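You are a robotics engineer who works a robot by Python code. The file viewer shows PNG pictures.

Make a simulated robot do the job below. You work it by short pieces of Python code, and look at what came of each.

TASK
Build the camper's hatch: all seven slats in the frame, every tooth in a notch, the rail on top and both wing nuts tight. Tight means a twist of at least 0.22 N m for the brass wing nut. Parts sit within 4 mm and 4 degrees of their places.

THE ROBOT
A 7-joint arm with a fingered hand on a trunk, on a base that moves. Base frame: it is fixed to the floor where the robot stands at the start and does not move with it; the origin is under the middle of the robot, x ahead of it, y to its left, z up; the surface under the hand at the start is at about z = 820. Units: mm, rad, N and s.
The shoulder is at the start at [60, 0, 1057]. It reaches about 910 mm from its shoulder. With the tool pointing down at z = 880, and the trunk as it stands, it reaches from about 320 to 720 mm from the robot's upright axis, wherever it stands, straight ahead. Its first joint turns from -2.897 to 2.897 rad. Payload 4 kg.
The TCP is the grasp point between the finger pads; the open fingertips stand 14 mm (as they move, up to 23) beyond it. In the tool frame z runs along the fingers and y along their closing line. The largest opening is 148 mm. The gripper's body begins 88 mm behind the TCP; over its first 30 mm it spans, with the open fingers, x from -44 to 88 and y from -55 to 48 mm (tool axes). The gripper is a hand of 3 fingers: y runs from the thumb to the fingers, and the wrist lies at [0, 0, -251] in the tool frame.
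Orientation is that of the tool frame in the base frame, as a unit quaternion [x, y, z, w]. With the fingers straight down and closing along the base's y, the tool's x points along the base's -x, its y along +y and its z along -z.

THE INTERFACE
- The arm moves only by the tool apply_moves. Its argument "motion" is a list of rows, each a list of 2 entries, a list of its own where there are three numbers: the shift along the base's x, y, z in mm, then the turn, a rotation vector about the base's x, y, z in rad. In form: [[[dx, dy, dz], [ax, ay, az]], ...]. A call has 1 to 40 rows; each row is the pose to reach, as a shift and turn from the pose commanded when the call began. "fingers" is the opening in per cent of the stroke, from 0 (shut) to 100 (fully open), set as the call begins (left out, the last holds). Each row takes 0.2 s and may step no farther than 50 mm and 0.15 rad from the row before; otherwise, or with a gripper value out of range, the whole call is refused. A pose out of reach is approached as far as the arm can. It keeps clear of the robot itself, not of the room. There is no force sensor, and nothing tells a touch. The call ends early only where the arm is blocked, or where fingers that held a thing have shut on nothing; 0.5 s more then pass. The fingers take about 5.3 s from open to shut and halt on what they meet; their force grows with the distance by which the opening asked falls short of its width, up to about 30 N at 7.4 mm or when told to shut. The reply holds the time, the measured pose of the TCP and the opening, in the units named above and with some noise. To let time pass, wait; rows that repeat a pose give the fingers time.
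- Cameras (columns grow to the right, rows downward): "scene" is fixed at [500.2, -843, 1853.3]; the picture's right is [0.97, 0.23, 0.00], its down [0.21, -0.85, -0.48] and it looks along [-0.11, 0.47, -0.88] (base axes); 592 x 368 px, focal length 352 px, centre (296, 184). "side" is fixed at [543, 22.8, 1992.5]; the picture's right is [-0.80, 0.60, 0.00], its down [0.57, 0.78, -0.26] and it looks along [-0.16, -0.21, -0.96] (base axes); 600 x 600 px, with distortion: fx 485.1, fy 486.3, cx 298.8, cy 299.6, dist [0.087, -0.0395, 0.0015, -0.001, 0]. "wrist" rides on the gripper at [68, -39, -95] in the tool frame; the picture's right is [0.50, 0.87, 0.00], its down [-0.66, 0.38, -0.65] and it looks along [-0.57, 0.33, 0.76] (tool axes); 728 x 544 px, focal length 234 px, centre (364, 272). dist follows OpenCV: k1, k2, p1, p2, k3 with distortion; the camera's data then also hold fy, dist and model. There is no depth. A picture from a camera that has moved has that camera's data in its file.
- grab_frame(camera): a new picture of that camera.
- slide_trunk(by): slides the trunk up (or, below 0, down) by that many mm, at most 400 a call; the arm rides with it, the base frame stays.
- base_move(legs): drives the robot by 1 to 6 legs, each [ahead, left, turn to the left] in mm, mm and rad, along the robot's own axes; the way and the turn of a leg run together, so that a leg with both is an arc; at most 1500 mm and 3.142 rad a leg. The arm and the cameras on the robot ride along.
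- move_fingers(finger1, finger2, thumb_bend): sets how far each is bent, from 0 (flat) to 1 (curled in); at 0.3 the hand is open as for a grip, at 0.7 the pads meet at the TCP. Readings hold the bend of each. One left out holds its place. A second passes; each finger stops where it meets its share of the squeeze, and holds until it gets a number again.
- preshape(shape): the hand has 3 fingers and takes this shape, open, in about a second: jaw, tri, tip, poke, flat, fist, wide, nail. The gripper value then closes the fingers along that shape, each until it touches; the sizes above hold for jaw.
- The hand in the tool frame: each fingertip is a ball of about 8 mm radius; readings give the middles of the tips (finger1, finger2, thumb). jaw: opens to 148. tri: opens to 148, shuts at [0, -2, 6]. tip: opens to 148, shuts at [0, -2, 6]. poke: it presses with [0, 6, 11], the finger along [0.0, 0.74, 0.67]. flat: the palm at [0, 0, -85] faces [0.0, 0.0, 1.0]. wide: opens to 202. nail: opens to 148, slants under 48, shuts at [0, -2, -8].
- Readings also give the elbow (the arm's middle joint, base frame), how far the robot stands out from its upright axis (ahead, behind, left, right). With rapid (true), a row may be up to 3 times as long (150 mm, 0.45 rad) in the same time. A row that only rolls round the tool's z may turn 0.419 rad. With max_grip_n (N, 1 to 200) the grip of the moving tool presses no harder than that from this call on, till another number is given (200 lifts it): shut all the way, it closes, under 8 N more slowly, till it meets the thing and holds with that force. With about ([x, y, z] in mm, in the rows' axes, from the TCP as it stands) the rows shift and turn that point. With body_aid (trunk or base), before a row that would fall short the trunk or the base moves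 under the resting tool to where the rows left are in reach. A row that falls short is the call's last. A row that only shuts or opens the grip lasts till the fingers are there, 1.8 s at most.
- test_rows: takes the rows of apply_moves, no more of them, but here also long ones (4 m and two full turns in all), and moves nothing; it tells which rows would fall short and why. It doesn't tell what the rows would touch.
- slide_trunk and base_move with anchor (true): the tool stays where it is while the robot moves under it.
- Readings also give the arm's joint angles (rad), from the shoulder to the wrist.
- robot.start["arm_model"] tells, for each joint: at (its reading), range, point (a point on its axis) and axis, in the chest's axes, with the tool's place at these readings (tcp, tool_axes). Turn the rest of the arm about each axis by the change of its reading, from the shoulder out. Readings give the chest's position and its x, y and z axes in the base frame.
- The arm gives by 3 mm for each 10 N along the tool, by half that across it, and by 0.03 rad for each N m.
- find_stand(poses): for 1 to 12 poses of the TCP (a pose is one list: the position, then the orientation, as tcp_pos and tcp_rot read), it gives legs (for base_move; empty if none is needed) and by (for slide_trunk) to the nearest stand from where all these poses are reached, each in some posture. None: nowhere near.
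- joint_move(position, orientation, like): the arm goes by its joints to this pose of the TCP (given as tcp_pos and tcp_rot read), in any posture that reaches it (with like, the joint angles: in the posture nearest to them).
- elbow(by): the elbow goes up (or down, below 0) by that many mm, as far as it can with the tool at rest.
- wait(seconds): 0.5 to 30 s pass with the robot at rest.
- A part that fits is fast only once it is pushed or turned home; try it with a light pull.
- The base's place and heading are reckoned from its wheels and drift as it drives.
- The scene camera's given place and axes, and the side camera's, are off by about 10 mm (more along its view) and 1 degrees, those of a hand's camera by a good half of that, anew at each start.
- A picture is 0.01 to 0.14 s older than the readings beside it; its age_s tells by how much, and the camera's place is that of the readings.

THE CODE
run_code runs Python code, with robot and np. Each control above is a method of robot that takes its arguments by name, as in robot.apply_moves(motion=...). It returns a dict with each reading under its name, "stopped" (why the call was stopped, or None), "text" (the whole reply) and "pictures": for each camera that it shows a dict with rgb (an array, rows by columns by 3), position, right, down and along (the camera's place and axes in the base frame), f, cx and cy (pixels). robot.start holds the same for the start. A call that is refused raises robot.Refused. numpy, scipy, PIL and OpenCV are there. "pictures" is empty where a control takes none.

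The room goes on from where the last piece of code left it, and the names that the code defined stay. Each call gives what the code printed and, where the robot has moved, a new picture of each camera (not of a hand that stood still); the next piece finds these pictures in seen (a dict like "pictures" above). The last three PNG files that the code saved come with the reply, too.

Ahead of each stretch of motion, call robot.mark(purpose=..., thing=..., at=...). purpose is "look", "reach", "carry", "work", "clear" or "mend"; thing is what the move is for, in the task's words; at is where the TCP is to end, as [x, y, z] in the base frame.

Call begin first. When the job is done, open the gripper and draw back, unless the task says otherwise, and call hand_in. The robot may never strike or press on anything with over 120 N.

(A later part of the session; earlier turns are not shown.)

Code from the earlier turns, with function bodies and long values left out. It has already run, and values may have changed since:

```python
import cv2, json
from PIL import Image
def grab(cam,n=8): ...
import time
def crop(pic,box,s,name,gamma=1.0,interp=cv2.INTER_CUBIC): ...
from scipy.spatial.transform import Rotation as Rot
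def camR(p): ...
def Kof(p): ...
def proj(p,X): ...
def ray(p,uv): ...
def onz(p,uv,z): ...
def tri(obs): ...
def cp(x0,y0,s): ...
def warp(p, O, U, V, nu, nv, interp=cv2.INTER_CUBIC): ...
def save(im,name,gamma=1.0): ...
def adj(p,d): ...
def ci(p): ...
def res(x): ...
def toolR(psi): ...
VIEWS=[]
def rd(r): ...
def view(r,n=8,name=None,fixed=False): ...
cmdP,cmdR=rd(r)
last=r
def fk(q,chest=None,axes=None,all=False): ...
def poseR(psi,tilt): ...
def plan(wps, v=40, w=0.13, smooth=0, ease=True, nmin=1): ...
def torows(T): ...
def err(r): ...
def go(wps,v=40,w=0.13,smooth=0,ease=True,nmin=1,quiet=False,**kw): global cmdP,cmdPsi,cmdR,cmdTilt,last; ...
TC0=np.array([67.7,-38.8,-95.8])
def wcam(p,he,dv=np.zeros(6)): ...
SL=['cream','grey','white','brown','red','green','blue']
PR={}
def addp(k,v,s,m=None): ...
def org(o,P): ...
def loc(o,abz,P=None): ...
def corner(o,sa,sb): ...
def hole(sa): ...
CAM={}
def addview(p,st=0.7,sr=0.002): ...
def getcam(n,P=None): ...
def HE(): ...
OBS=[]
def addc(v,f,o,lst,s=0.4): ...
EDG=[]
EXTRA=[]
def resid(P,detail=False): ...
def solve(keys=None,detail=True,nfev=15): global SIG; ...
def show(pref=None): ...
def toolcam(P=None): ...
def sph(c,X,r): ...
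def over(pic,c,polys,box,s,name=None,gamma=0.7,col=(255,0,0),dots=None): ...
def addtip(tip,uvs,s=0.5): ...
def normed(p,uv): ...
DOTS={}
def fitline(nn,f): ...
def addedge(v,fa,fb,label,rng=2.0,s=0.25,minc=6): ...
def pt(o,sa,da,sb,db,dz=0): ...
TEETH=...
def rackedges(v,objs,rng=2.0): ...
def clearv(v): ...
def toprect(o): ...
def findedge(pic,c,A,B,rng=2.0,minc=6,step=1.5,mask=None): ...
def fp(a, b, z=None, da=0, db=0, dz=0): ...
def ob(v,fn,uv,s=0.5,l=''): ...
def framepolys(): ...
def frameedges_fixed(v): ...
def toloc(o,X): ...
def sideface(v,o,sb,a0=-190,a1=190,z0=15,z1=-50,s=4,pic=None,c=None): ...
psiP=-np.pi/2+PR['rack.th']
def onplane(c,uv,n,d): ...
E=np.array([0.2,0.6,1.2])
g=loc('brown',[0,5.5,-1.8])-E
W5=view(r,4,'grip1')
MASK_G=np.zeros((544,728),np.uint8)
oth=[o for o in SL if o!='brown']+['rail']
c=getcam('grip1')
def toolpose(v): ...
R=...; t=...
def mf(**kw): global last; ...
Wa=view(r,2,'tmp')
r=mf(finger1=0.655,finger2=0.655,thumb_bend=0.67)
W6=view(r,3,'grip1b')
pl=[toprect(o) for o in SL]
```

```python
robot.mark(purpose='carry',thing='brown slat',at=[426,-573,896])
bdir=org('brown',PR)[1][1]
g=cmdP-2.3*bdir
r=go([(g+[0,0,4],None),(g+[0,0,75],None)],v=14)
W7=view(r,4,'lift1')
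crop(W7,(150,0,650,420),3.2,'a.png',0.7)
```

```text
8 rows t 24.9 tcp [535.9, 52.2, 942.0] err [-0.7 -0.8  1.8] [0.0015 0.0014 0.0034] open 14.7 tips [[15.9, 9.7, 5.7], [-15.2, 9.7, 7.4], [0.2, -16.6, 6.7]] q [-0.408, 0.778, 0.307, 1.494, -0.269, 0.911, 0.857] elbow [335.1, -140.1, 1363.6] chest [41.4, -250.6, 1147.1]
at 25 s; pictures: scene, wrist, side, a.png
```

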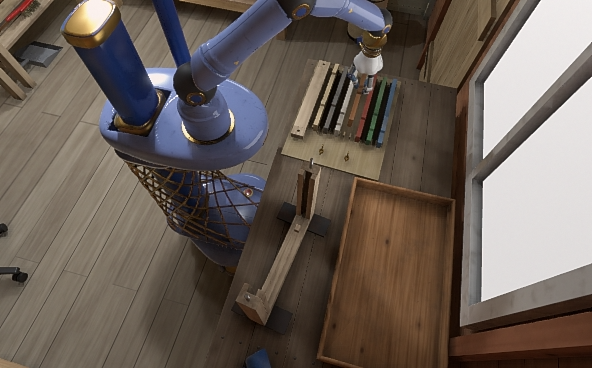

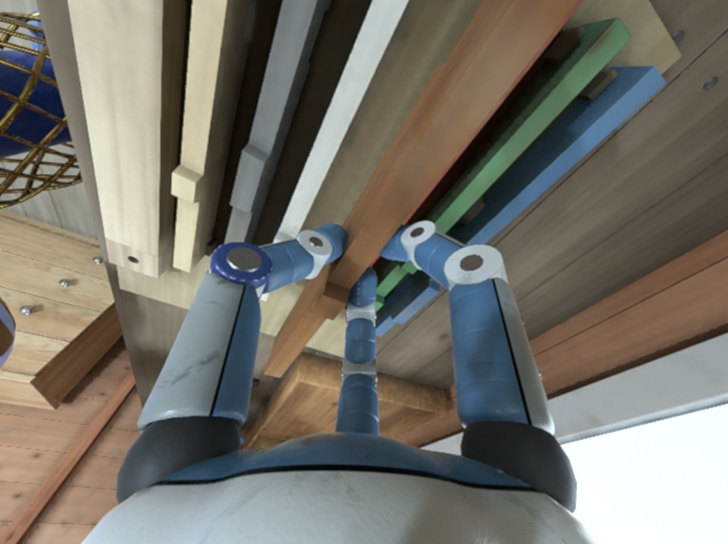

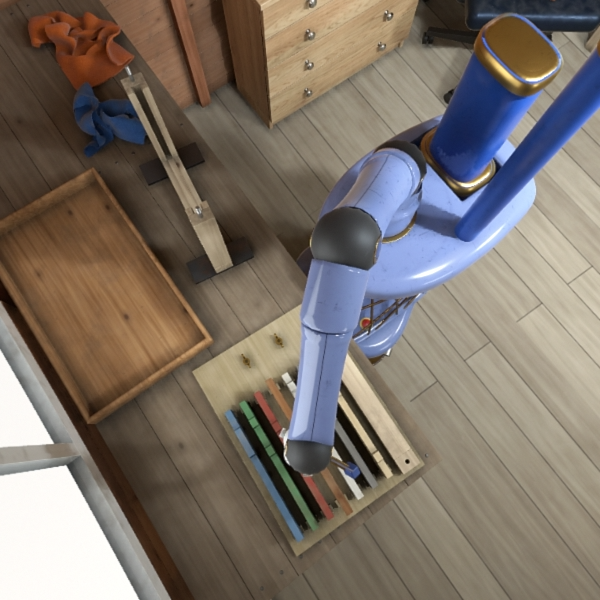

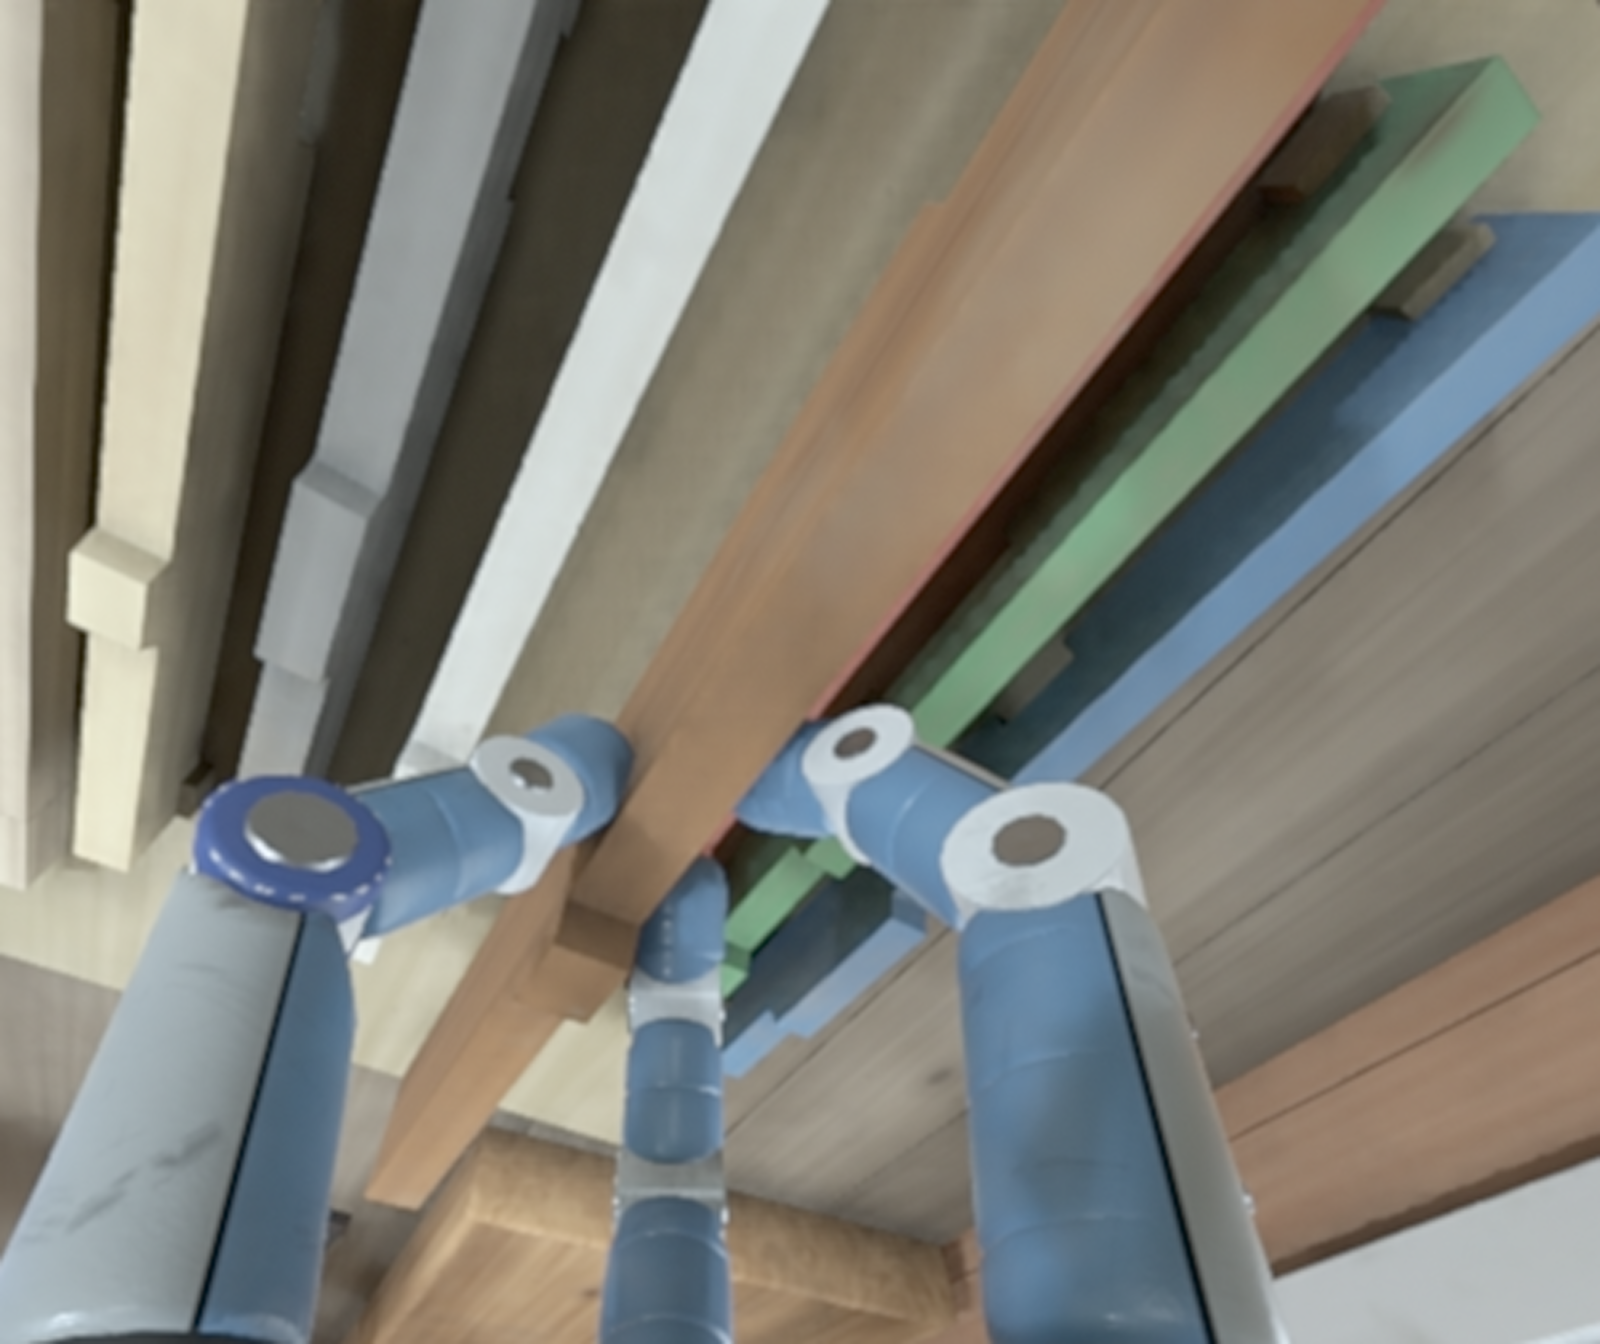

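```python
addp('TH',8,2);addp('z0',828.5,4)
for o in SL:
    for i,(a0,a1) in enumerate(TEETH[o]): addp('t.%s%d0'%(o,i),a0-150,3);addp('t.%s%d1'%(o,i),a1-150,3)
def tp(o,k,sb,top): return lambda P: loc(o,[P[k],sb*(P['T']/2-2),top*P['TH']],P)
def tl(o,k,da,sb): return lambda P: loc(o,[P[k]+da,sb*P['T']/2,P['TH']],P)
def bp(o,a,sb): return lambda P: loc(o,[a,sb*P['RW' if o=='rail' else 'T']/2,P['z0']-P[o+'.z']],P)
def teethedges(v,objs,rng):
    for o in objs:
        cl=toloc(o,getcam(v)['position'])
        for i in range(len(TEETH[o])):
            for e,sg in((0,-1),(1,1)):
                k='t.%s%d%d'%(o,i,e);ang=sg*(cl[0]-PR[k])/cl[2]
                if ang*8*234/cl[2]>4:
                    addedge(v,tp(o,k,-1,1),tp(o,k,1,1),('tooth',k,1),rng,.35,4);addedge(v,tp(o,k,-1,0),tp(o,k,1,0),('tooth',k,0),rng,.35,4)
            if abs(cl[1])/cl[2]>.15: addedge(v,tl(o,'t.%s%d0'%(o,i),3,np.sign(cl[1])*-1),tl(o,'t.%s%d1'%(o,i),-3,np.sign(cl[1])*-1),('tooth',o,'side'),rng,.35,6)
W7['mask']=MASK_G.copy();cv2.fillPoly(W7['mask'],[np.array([(475,0),(600,0),(510,240),(520,300),(385,330),(285,385),(255,380),(262,300)],np.int32)],1)
addview(W7)
for rng in(3,1.5):
    clearv('lift1');rackedges('lift1',['cream','grey','white','green','blue','rail'],rng);solve([k for k in PR if k.startswith('lift1')],detail=False)
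for rng in(3,1.5):
    EDG[:]=[e for e in EDG if e[5][0] not in('tooth','bot')]
    for v in('in1','in2','in3'): teethedges(v,SL,rng)
    teethedges('grip1',['cream','grey','green'],rng)
    for v,o,a0,a1,sb in[('in2','cream',-40,30,1),('in3','cream',-40,30,1),('in3','grey',-30,45,1),('grip1','grey',-10,45,1),('in3','red',-20,85,-1),('in2','red',-30,85,-1),('in1','red',-30,85,-1),('in1','brown',-120,80,-1),('in3','brown',0,80,-1),('in2','green',65,125,-1),('in1','white',-110,10,-1)]:
        addedge(v,bp(o,a0,sb),bp(o,a1,sb),('bot',o),rng,.3,2)
    solve([k for k in PR if k.startswith(('t.','TH','z0'))],detail=rng<2)
show(('t.','TH','z0'))
```

```text
chi2 276.1 n 770 it 5
chi2 275.0 n 770 it 1
chi2 436.1 n 847 it 6
chi2 337.2 n 844 it 2
pt stand ('grey', 1, -1) [1.67 1.15]
edge stand ('brown', 'end', 1) [-0.8]
edge lift1 ('white', 'long', -1, 102) [0.8  1.29]
edge lift1 ('white', 'long', 1, 102) [1.02 1.46]
edge in2 ('tooth', 't.white01', 1) [1.1]
edge in2 ('tooth', 't.red01', 1) [1.21]
edge in2 ('tooth', 't.red01', 0) [-1.21]
edge in2 ('tooth', 't.green01', 1) [0.91]
edge in2 ('tooth', 't.blue01', 0) [-1.9]
edge in3 ('tooth', 't.white01', 0) [-0.94]
TH=8.9(0.1), z0=829.2(0.1), t.cream00=-64.0(3.0), t.cream01=-43.1(0.1), t.cream10=95.0(3.0), t.cream11=115.0(3.0), t.grey00=-53.0(3.0), t.grey01=-5.2(0.1), t.white00=-128.0(3.0), t.white01=-108.7(0.4), t.white10=-80.0(3.0), t.white11=-60.6(0.4), t.brown00=-40.0(3.0), t.brown01=-21.1(0.2), t.red00=-75.0(3.0), t.red01=-54.8(0.6), t.green00=-109.0(3.0), t.green01=-89.3(0.6), t.green10=-40.0(3.0), t.green11=-20.8(0.3), t.blue00=-108.0(3.0), t.blue01=-42.4(0.3)
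at 25 s; pictures: none, as the robot has not moved
```

```python
NOTCH={'cream':[(38,111)],'grey':[(51,78)],'white':[(16,44),(86,114)],'brown':[(86,114)],'red':[(-67,-40),(92,119)],'green':[(3,58)],'blue':[(16,43)]}
FLIP={'brown':1,'blue':-1,'cream':1,'red':1,'grey':-1,'green':1,'white':-1,'rail':1}
def hgt(o,P=None): P=P or PR; return P[o+'.z']-P['z0']
def addheld(h,t,sig=(0.6,2,0.8,0.05,0.01,0.015)):
    for i in range(6): addp('%s.h%d'%(h,i),t[i],sig[i])
def tpose(v,P):
    p=CAM[v]
    if 'tR' not in p: t,R=rd(p['r']);p['tR']=(t,R.as_matrix())
    t,R=p['tR'];d=np.array([P['%s.d%d'%(v,i)] for i in range(6)]);return t+d[:3],cv2.Rodrigues(d[3:])[0]@R
def hpose(h,P):
    d=np.array([P['%s.h%d'%(h,i)] for i in range(6)]);return d[:3],cv2.Rodrigues(d[3:])[0]
def hp(v,h,x,y,z):
    # point of the held part: x along tool x, y along tool y, z down from its top
    X=np.array([x,y,z],float)
    def fn(P):
        t,R=tpose(v,P);a,B=hpose(h,P);return t+R@(a+B@X)
    return fn
def spans(cuts,lo,hi,m):
    b=[lo-m]+[x for t in sorted(tuple(sorted(t)) for t in cuts) for x in t]+[hi+m]
    return [(b[i]+m,b[i+1]-m) for i in range(0,len(b),2) if b[i+1]-b[i]>2*m+12]
def heldteeth(o): return [tuple(sorted((FLIP[o]*PR['t.%s%d0'%(o,i)],FLIP[o]*PR['t.%s%d1'%(o,i)]))) for i in range(len(TEETH[o]))]
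def heldedges(v,h,o,rng,cams=None):
    L=PR['L']/2;T=PR['T']/2;H=hgt(o);TH=PR['TH'];te=heldteeth(o);no=[(FLIP[o]*a,FLIP[o]*b) for a,b in NOTCH[o]]
    A=lambda p,q,l,s=.3,mc=4: addedge(v,hp(v,h,*p),hp(v,h,*q),('held',l),rng,s,mc)
    for a0,a1 in spans([(a-12,b) for a,b in te],-L+3,110,4):
        A((a0,T,0),(a1,T,0),'far%d'%a0);A((a0,-T,0),(a1,-T,0),'near%d'%a0,.4,5)
    for a0,a1 in spans(no,-L+5,110,4): A((a0,-T,H),(a1,-T,H),'bot%d'%a0)
    A((-L,-T+2.5,0),(-L,T-2.5,0),'end',.3);A((-L,-T,6),(-L,-T,H-6),'endv',.3)
    for a,b in te:
        if b<45: A((b,-T+2,0),(b,T-2,0),'tb%d'%b,.6,3);A((b,-T+2,-TH),(b,T-2,-TH),'tt%d'%b,.6,3)
        A((a+2,T,-TH),(b-2,T,-TH),'ts%d'%b,.5)
def heldpolys(v,h,o):
    L=PR['L']/2;T=PR['T']/2;H=hgt(o);TH=PR['TH']
    pl=[[(110,-T,0),(-L,-T,0),(-L,T,0),(110,T,0)],[(-L,-T,0),(-L,-T,H),(110,-T,H)],[(110,-T,0),(L,-T,0),(L,T,0),(110,T,0)],[(110,-T,H),(L,-T,H),(L,T,H),(L,T,0)],[(L,-T,0),(L,-T,H)]]
    for a,b in heldteeth(o): pl.append([(b,-T,-TH),(a,-T,-TH),(a,T,-TH),(b,T,-TH),(b,-T,-TH),(b,-T,0),(b,T,0),(b,T,-TH)])
    return [np.array([hp(v,h,*q)(PR) for q in p]) for p in pl]
MASK_H=np.zeros((544,728),np.uint8)
cv2.fillPoly(MASK_H,[np.array(q,np.int32) for q in ([(198,255),(215,236),(292,228),(326,218),(350,226),(351,248),(318,287),(268,300),(262,430),(262,450),(100,500),(130,425)],[(332,450),(343,290),(355,272),(375,262),(382,290),(384,450)],[(450,450),(447,295),(410,268),(378,262),(378,245),(400,220),(435,214),(500,243),(520,285),(565,430),(582,490)])],1);MASK_H[428:]=1
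def local(views):
    # restrict the residuals to some views (speed)
    class C:
        def __enter__(s):
            s.o,s.e,s.x=OBS[:],EDG[:],EXTRA[:];OBS[:]=[o for o in OBS if o[0] in views];EDG[:]=[e for e in EDG if e[0] in views];EXTRA[:]=[]
        def __exit__(s,*a): OBS[:],EDG[:],EXTRA[:]=s.o,s.e,s.x
    return C()
def keys(*p): return [k for k in PR if k.startswith(p)]
W7['mask']=MASK_H
addheld('hb',[-0.5,-3,-2.6,0,0,0.003])
for rng in(5,2.5,1.5):
    EDG[:]=[e for e in EDG if not(e[0]=='lift1' and e[5][0]=='held')]
    heldedges('lift1','hb','brown',rng)
    with local(['lift1']): solve(keys('hb.'),detail=rng<2)
show('hb');print([e[5] for e in EDG if e[5][0]=='held'])
over(W7,getcam('lift1'),heldpolys('lift1','hb','brown'),(220,0,620,420),3.5,'a.png');
```

```text
chi2 87.7 n 47 it 3
chi2 77.3 n 48 it 2
chi2 77.0 n 48 it 1
edge lift1 ('white', 'long', -1, 102) [0.8  1.29]
edge lift1 ('white', 'long', 1, 102) [1.02 1.46]
edge lift1 ('held', 'far-17') [0.98 0.13]
edge lift1 ('held', 'ts-21') [-1.29]
hb.h0=-0.4(0.5), hb.h1=-2.6(0.2), hb.h2=-3.3(0.5), hb.h3=0.0454(0.0057), hb.h4=0.0133(0.0027), hb.h5=0.0039(0.0012)
[('held', 'far-149'), ('held', 'near-149'), ('held', 'far-17'), ('held', 'bot-147'), ('held', 'end'), ('held', 'endv'), ('held', 'tt-21'), ('held', 'ts-21')]
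at 25 s; pictures: a.png
```

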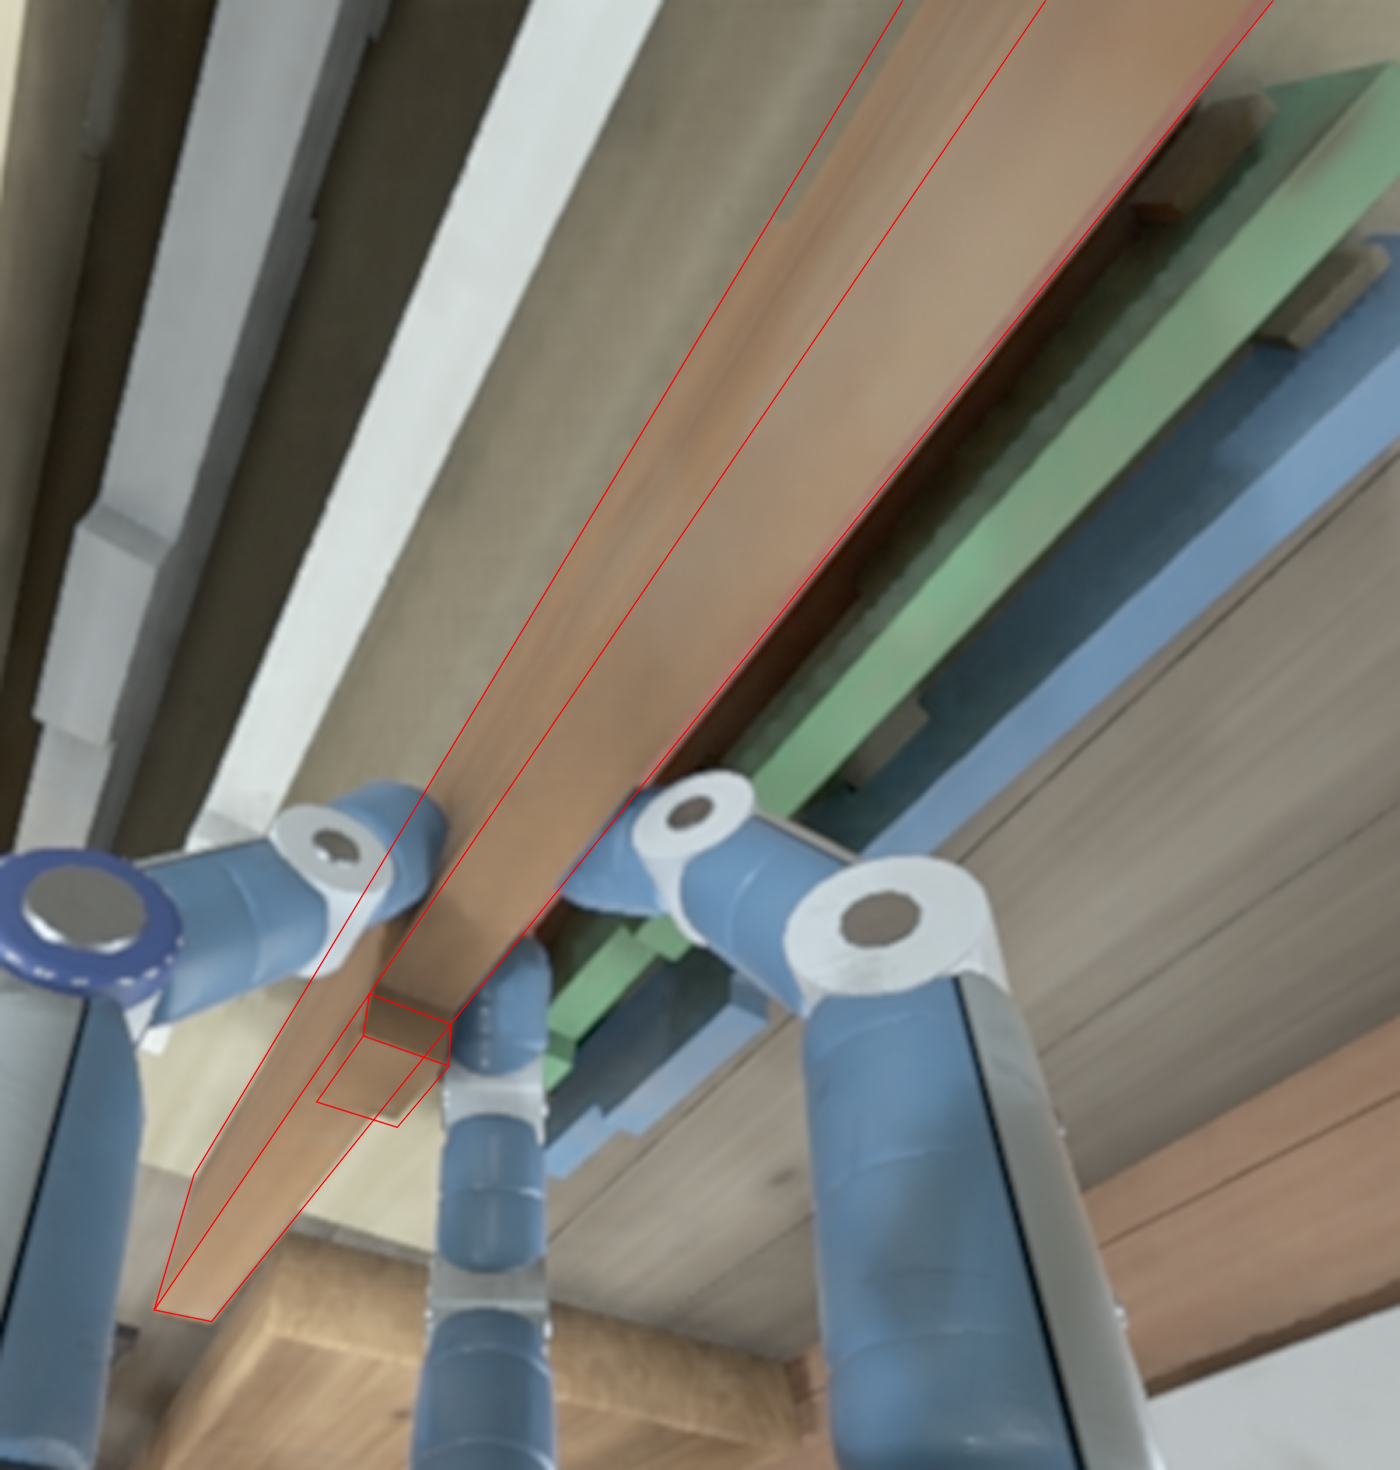

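```python
EDG[:]=[e for e in EDG if not(e[0]=='lift1' and e[5][0] in('held','white'))]
psiF=-np.pi/2+PR['frame.th']
r=go([([520,-20,1120],-1.66),([500,-170,1216],-1.70),([478,-440,1216],psiF)],v=46,smooth=80)
W8=view(r,5,'pass1',True)
g=loc('frame',[0,3.5,0]);g[2]=1165
r=go([([g[0]+4,g[1]+10,1212],None),(g+[0,0,35],None),(g,None)],v=30,smooth=15)
W9=view(r,6,'hov1',True)
for p in(W8,W9): p['mask']=MASK_H;addview(p)
over(W8,getcam('pass1'),framepolys(),(180,0,560,430),3.5,'a.png')
over(W9,getcam('hov1'),framepolys(),(200,200,420,440),6,'b.png')
over(W9['SC'],getcam('scene'),heldpolys('hov1','hb','brown'),(215,130,345,340),7,'c.png');
```

```text
16 rows t 28.6 tcp [477.2, -442.0, 1216.5] err [-0.8 -2.   0.5] [0.0018 0.0041 0.0026] open 14.7 tips [[15.9, 9.7, 5.7], [-15.2, 9.7, 7.4], [0.2, -16.6, 6.7]] q [0.414, 0.182, -0.058, 1.517, 0.009, 1.447, -0.311] elbow [189.3, -294.5, 1472.9] chest [41.2, -250.6, 1147.1]
8 rows t 30.6 tcp [425.4, -574.3, 1165.2] err [-1.2 -0.8  0.2] [0.0002 0.0028 0.0026] open 14.7 tips [[15.9, 9.7, 5.7], [-15.2, 9.7, 7.4], [0.2, -16.6, 6.7]] q [0.641, 0.307, -0.175, 1.508, 0.051, 1.333, -0.66] elbow [206.3, -339.8, 1456.2] chest [41.2, -250.8, 1147.1]
at 31 s; pictures: scene, wrist, side, a.png, b.png, c.png
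```

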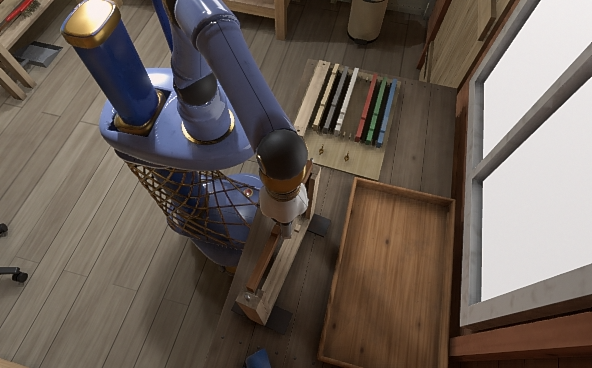

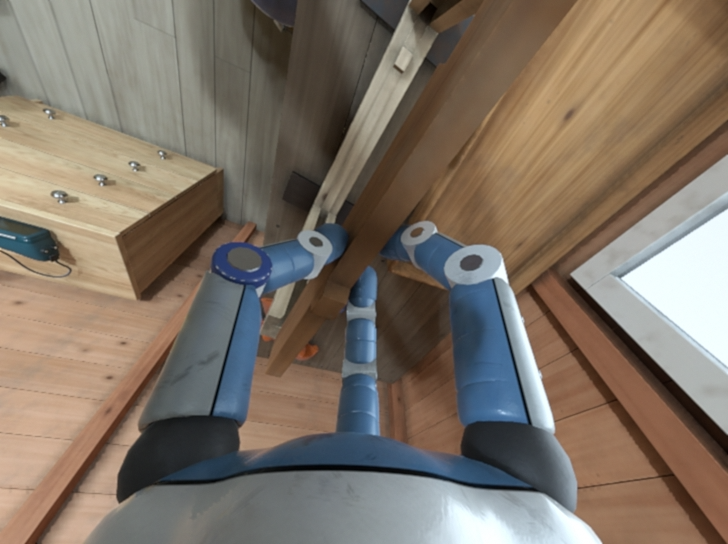

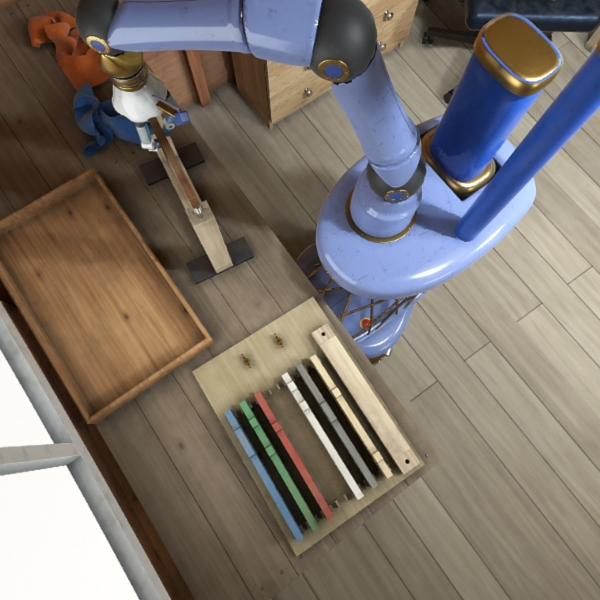

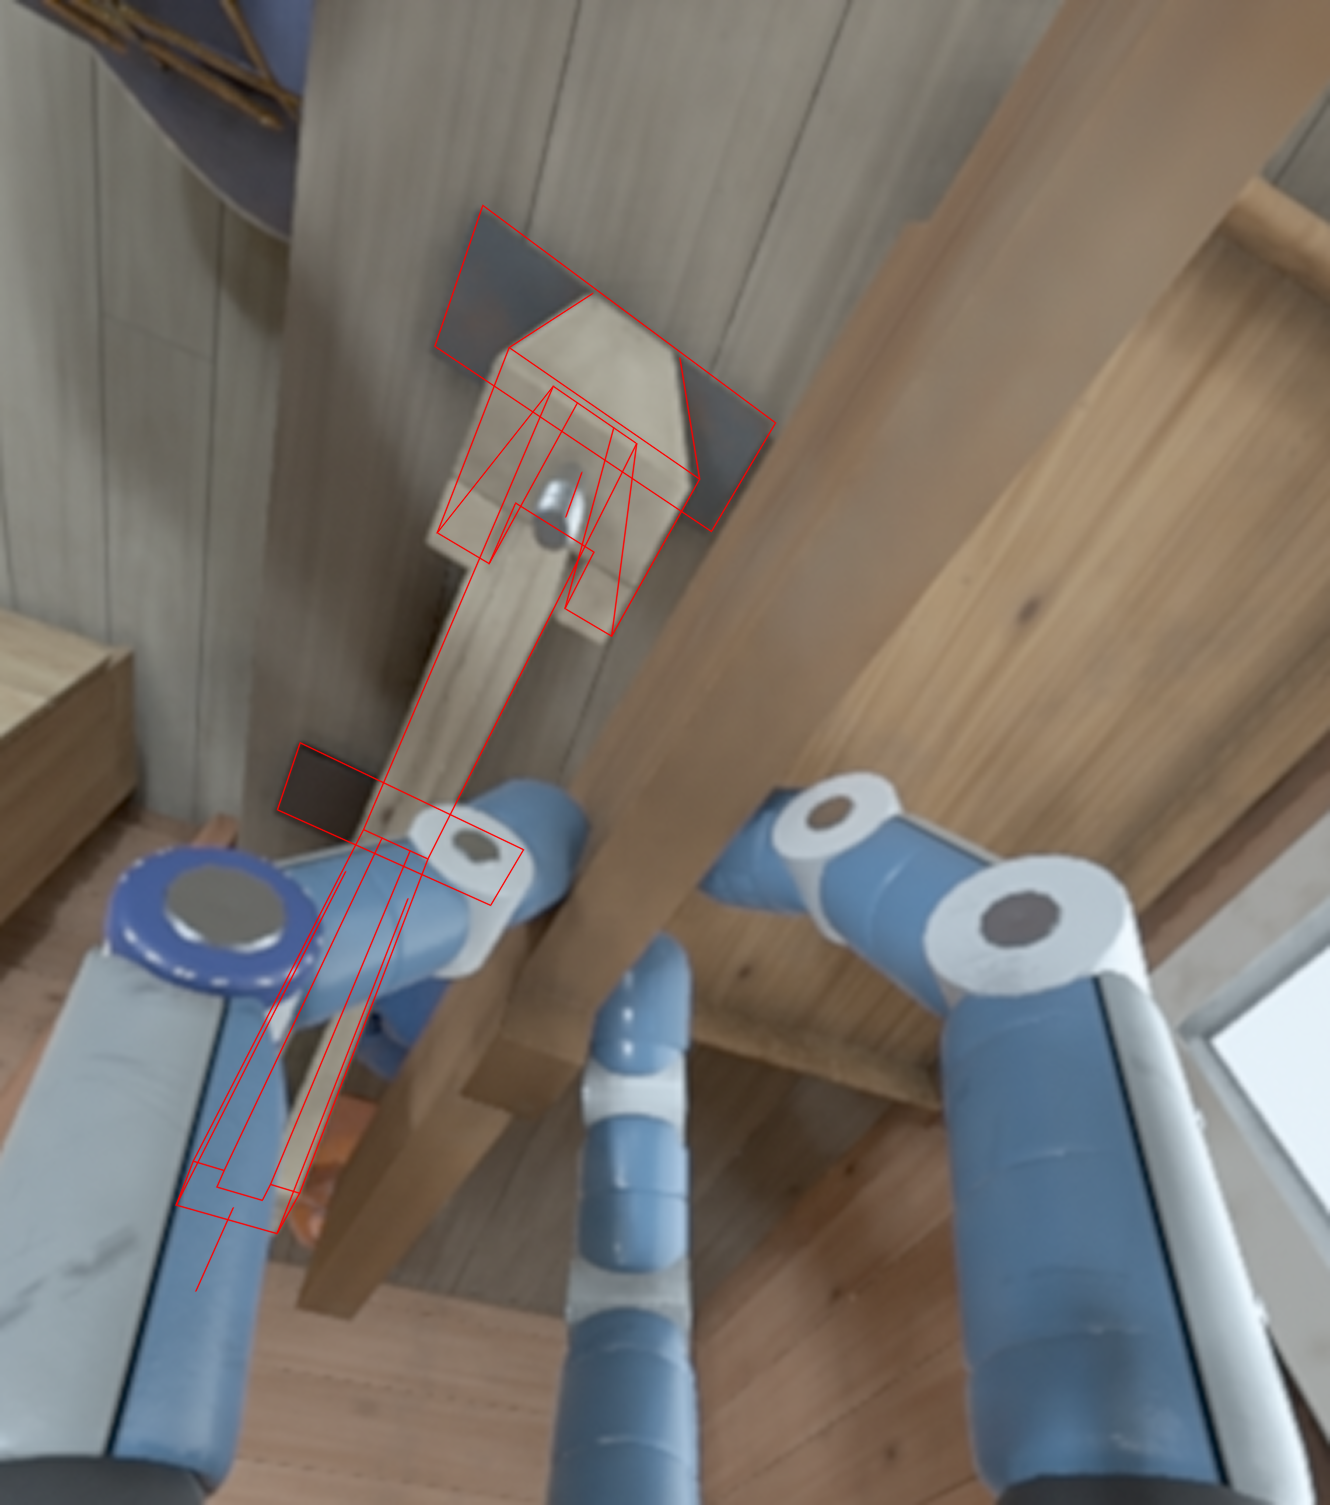

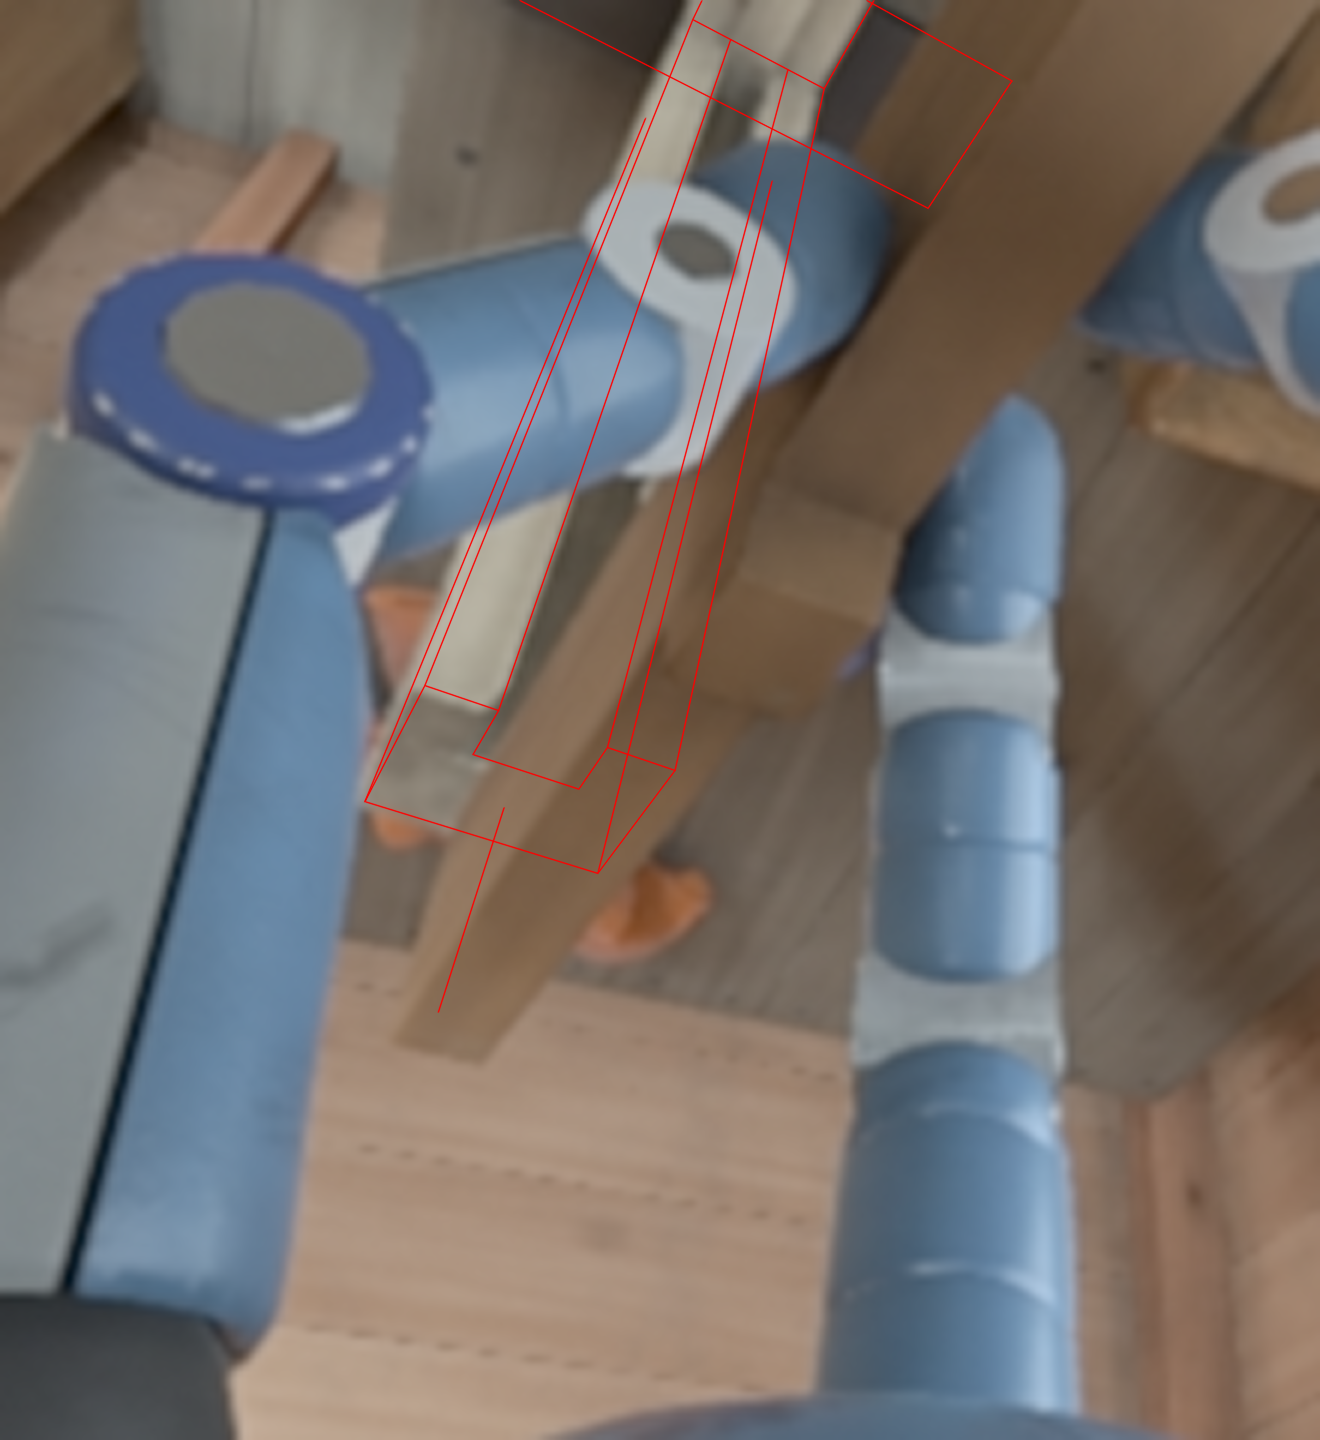

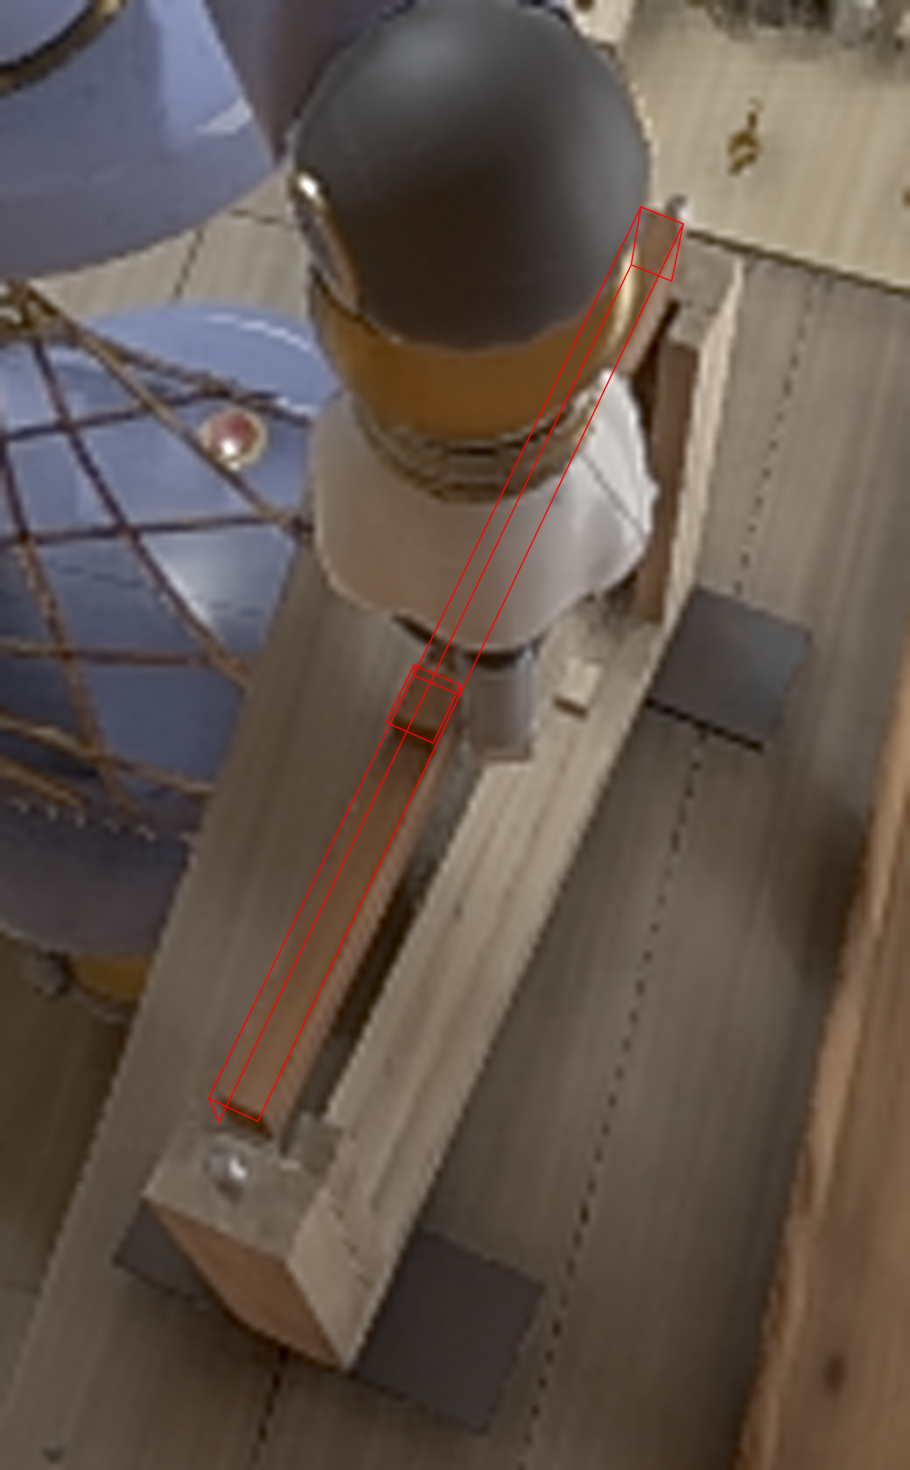

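```python
def addedge(v,fa,fb,label,rng=2.0,s=0.25,minc=6,pic=None,mask=None):
    p=pic or CAM[v];uv,_=findedge(p,getcam(v),fa(PR),fb(PR),rng,minc,mask=mask)
    if len(uv)<3: return
    m,d,t,keep,rms=fitline(normed(p,uv),p['f'])
    if rms>0.45: return
    nn=np.array([m+d*t.min()*.8,m+d*t.max()*.8]) if np.ptp(t)*p['f']>20 else m[None]
    EDG.append((v,fa,fb,nn,s,label));DOTS.setdefault(v,[]).extend(uv[keep])
def hullmask(m,c,X,grow=3):
    X=np.array(X);X=X[(X-c['position'])@c['along']>8]
    if len(X)<3: return m
    h=cv2.convexHull(np.clip(proj(c,X),-3000,3000).round().astype(np.int32));cv2.fillPoly(m,[h],1);cv2.polylines(m,[h],True,1,2*grow);return m
def heldmask(v,h,o):
    T=PR['T']/2
    return hullmask(CAM[v]['mask'].copy(),getcam(v),[hp(v,h,x,y,z)(PR) for x in(-153,140) for y in(-T,T) for z in(-9,hgt(o))])
def frameedges_w(v,mask,rng,neartop=False):
    c=getcam(v);cl=toloc('frame',c['position']);m2=mask.copy()
    if cl[0]>130: hullmask(m2,c,[loc('frame',[a,b,z]) for a in(140,179) for b in(-22.3,22.3) for z in(0,-288)])
    A=lambda fa,fb,l,s=.3,mc=4,m=m2: addedge(v,fa,fb,('fr',l),rng,s,mc,mask=m)
    sb=-1 if cl[1]<-22 else (1 if cl[1]>22 else 0)
    for s in(-1,1):
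        for b in(-1,1):
            if s==1 and not neartop and b==1: continue
            A(fp((s,'FO' if s*cl[0]<170 else 'FN'),(b*.95,'FB'),'zf'),fp((s,'FO' if s*cl[0]<170 else 'FN'),(b*.5,'FB'),'zf'),'foot%d%d'%(s,b),.4,3)
    for b in(-1,1):
        zz='zf' if b==sb else 'zb'
        A(fp((-.38,'FI'),(b*.5,'FW'),zz),fp((.38,'FI'),(b*.5,'FW'),zz),'sill%d'%b,.5 if zz=='zf' else .3)
        k='FL' if b==sb else 'FI'
        A(fp((-.5,k),(b*.5,'FW'),None,0,0,-8),fp((-.5,k),(b*.5,'FW'),None,0,0,-200),'farv%d'%b)
        if cl[2]>30:
            A(fp((-.5,'FI'),(b*.46,'FW')),fp((-.5,'FI'),(b*.28,'FW')),'farcheek%d'%b)
            A(fp((-.5,'FL'),(b*.44,'FW')),fp((-.5,'FL'),(b*.2,'FW')),'farout%d'%b)
        if neartop:
            A(fp((.5,'FI'),(b*.46,'FW')),fp((.5,'FI'),(b*.28,'FW')),'nearcheek%d'%b,m=mask)
            A(fp((.5,'FI'),(b*.5,'FW'),None,3),fp((.5,'FL'),(b*.5,'FW'),None,-3),'nearside%d'%b,m=mask)
            A(fp((.5,'FL'),(b*.5,'FW'),None,0,0,-15),fp((.5,'FL'),(b*.5,'FW'),None,0,0,-230),'nearv%d'%b,m=mask)
    if neartop: A(fp((.5,'FL'),(.44,'FW')),fp((.5,'FL'),(-.44,'FW')),'nearout',mc=3,m=mask)
f=cp(180,0,3.5)
for a,b,z,q in [((.5,'FI'),(-.5,'FW'),None,(425,541)),((.5,'FI'),(.5,'FW'),None,(603,645)),((.5,'FL'),(-.5,'FW'),None,(497,355)),((.5,'FL'),(.5,'FW'),None,(694,490)),((.5,'HS'),(0,'GW'),'SH',(553,532)),((.5,'FG'),(.5,'GW'),None,(586,561))]: ob('pass1',fp(a,b,z),f(*q),.5,(a,b,z))
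with local(['pass1']): solve(keys('pass1'),detail=False)
def heldfixed(v,h,o,rng):
    p=CAM[v];L=PR['L']/2;T=PR['T']/2;H=hgt(o)
    A=lambda cam,a,b,l,s=.3,mc=3: addedge(cam,hp(v,h,*a),hp(v,h,*b),('hf',v,l),rng,s,mc,pic=p['SC' if cam=='scene' else 'SD'])
    A('scene',(-L+5,-T,0),(-50,-T,0),'sc near');A('scene',(-L+15,T,H),(-50,T,H),'sc far');A('scene',(-L,-4,0),(-L,4,0),'sc end',.5)
    A('side',(L-25,-T,0),(35,-T,0),'sd near');A('side',(L-25,T,0),(35,T,0),'sd far',.5)
for rng in(3,1.5):
    for v in('pass1','hov1'):
        clearv(v);heldedges(v,'hb','brown',rng);frameedges_w(v,heldmask(v,'hb','brown'),rng,v=='pass1')
    with local(['pass1','hov1']): solve(keys('pass1','hov1','hb.'),detail=False)
heldfixed('hov1','hb','brown',1.5)
t=time.time();solve([k for k in PR if not k.startswith('t.')]);print(time.time()-t)
show(('frame','F','G','SH','z','H','L','T','he','hb','pass1','hov1'))
def heldinframe(v,h,o):
    L=PR['L']/2
    for x in(-L,L): print('  end',round(x),'top',toloc('frame',hp(v,h,x,0,0)(PR)).round(1),'bottom',toloc('frame',hp(v,h,x,0,hgt(o))(PR)).round(1))
heldinframe('hov1','hb','brown')
over(W8,getcam('pass1'),framepolys(),(280,50,420,200),9,'a.png')
over(W9,getcam('hov1'),framepolys()+heldpolys('hov1','hb','brown'),(220,0,600,400),3.6,'b.png')
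Image.fromarray(np.hstack([over(W9['SD'],getcam('side'),pl,(135,100,230,240),9) for pl in([],heldpolys('hov1','hb','brown'))])).save('c.png')
```

```text
chi2 30.9 n 12 it 3
chi2 64.8 n 61 it 2
chi2 71.3 n 68 it 2
chi2 340.8 n 913 it 2
pt stand ('grey', 1, -1) [1.66 1.12]
pt side ((1, 'FO'), (1, 'FB')) [-0.54  1.11]
pt pass1 ((0.5, 'FL'), (0.5, 'FW'), None) [-1.35 -0.31]
edge stand ('brown', 'end', 1) [-0.78]
edge in2 ('tooth', 't.white01', 1) [1.15]
edge in2 ('tooth', 't.red01', 1) [1.22]
edge in2 ('tooth', 't.red01', 0) [-1.18]
edge in2 ('tooth', 't.green01', 1) [0.95]
edge in2 ('tooth', 't.blue01', 0) [-1.91]
edge in3 ('tooth', 't.white01', 1) [0.89]
6.813540697097778
L=306.0(0.3), T=14.7(0.0), HS=334.0(0.6), he0=1.0(0.3), he1=2.5(0.3), he2=-2.1(0.5), he3=0.0107(0.0010), he4=-0.0057(0.0009), he5=-0.0059(0.0013), he6=-0.1(0.3), frame.x=421.8(0.6), frame.y=-574.9(0.6), frame.z=1115.6(0.7), frame.th=-0.1650(0.0012), FL=358.1(0.6), FI=280.2(0.6), FG=309.4(0.8), FW=45.0(0.2), GW=19.8(0.5), SH=39.2(0.8), zb=856.8(2.0), zf=827.6(0.9), FO=179.2(0.5), FN=120.1(0.5), FB=79.9(0.3), TH=9.0(0.1), z0=828.5(0.6), hb.h0=-1.2(0.4), hb.h1=-3.2(0.2), hb.h2=-2.7(0.5), hb.h3=0.0240(0.0033), hb.h4=0.0117(0.0020), hb.h5=0.0013(0.0015), pass1.d0=0.3(0.4), pass1.d1=0.8(0.5), pass1.d2=-0.7(0.6), pass1.d3=0.0003(0.0014), pass1.d4=-0.0016(0.0012), pass1.d5=-0.0003(0.0012), hov1.d0=0.1(0.5), hov1.d1=-0.1(0.6), hov1.d2=0.5(0.5), hov1.d3=0.0002(0.0017), hov1.d4=-0.0005(0.0014), hov1.d5=-0.0008(0.0016)
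  end -153 top [-153.1    0.6   51.1] bottom [-152.6   -0.5   11.8]
  end 153 top [1.529e+02 1.000e-01 5.470e+01] bottom [153.4  -0.9  15.4]
at 31 s; pictures: a.png, b.png, c.png
```

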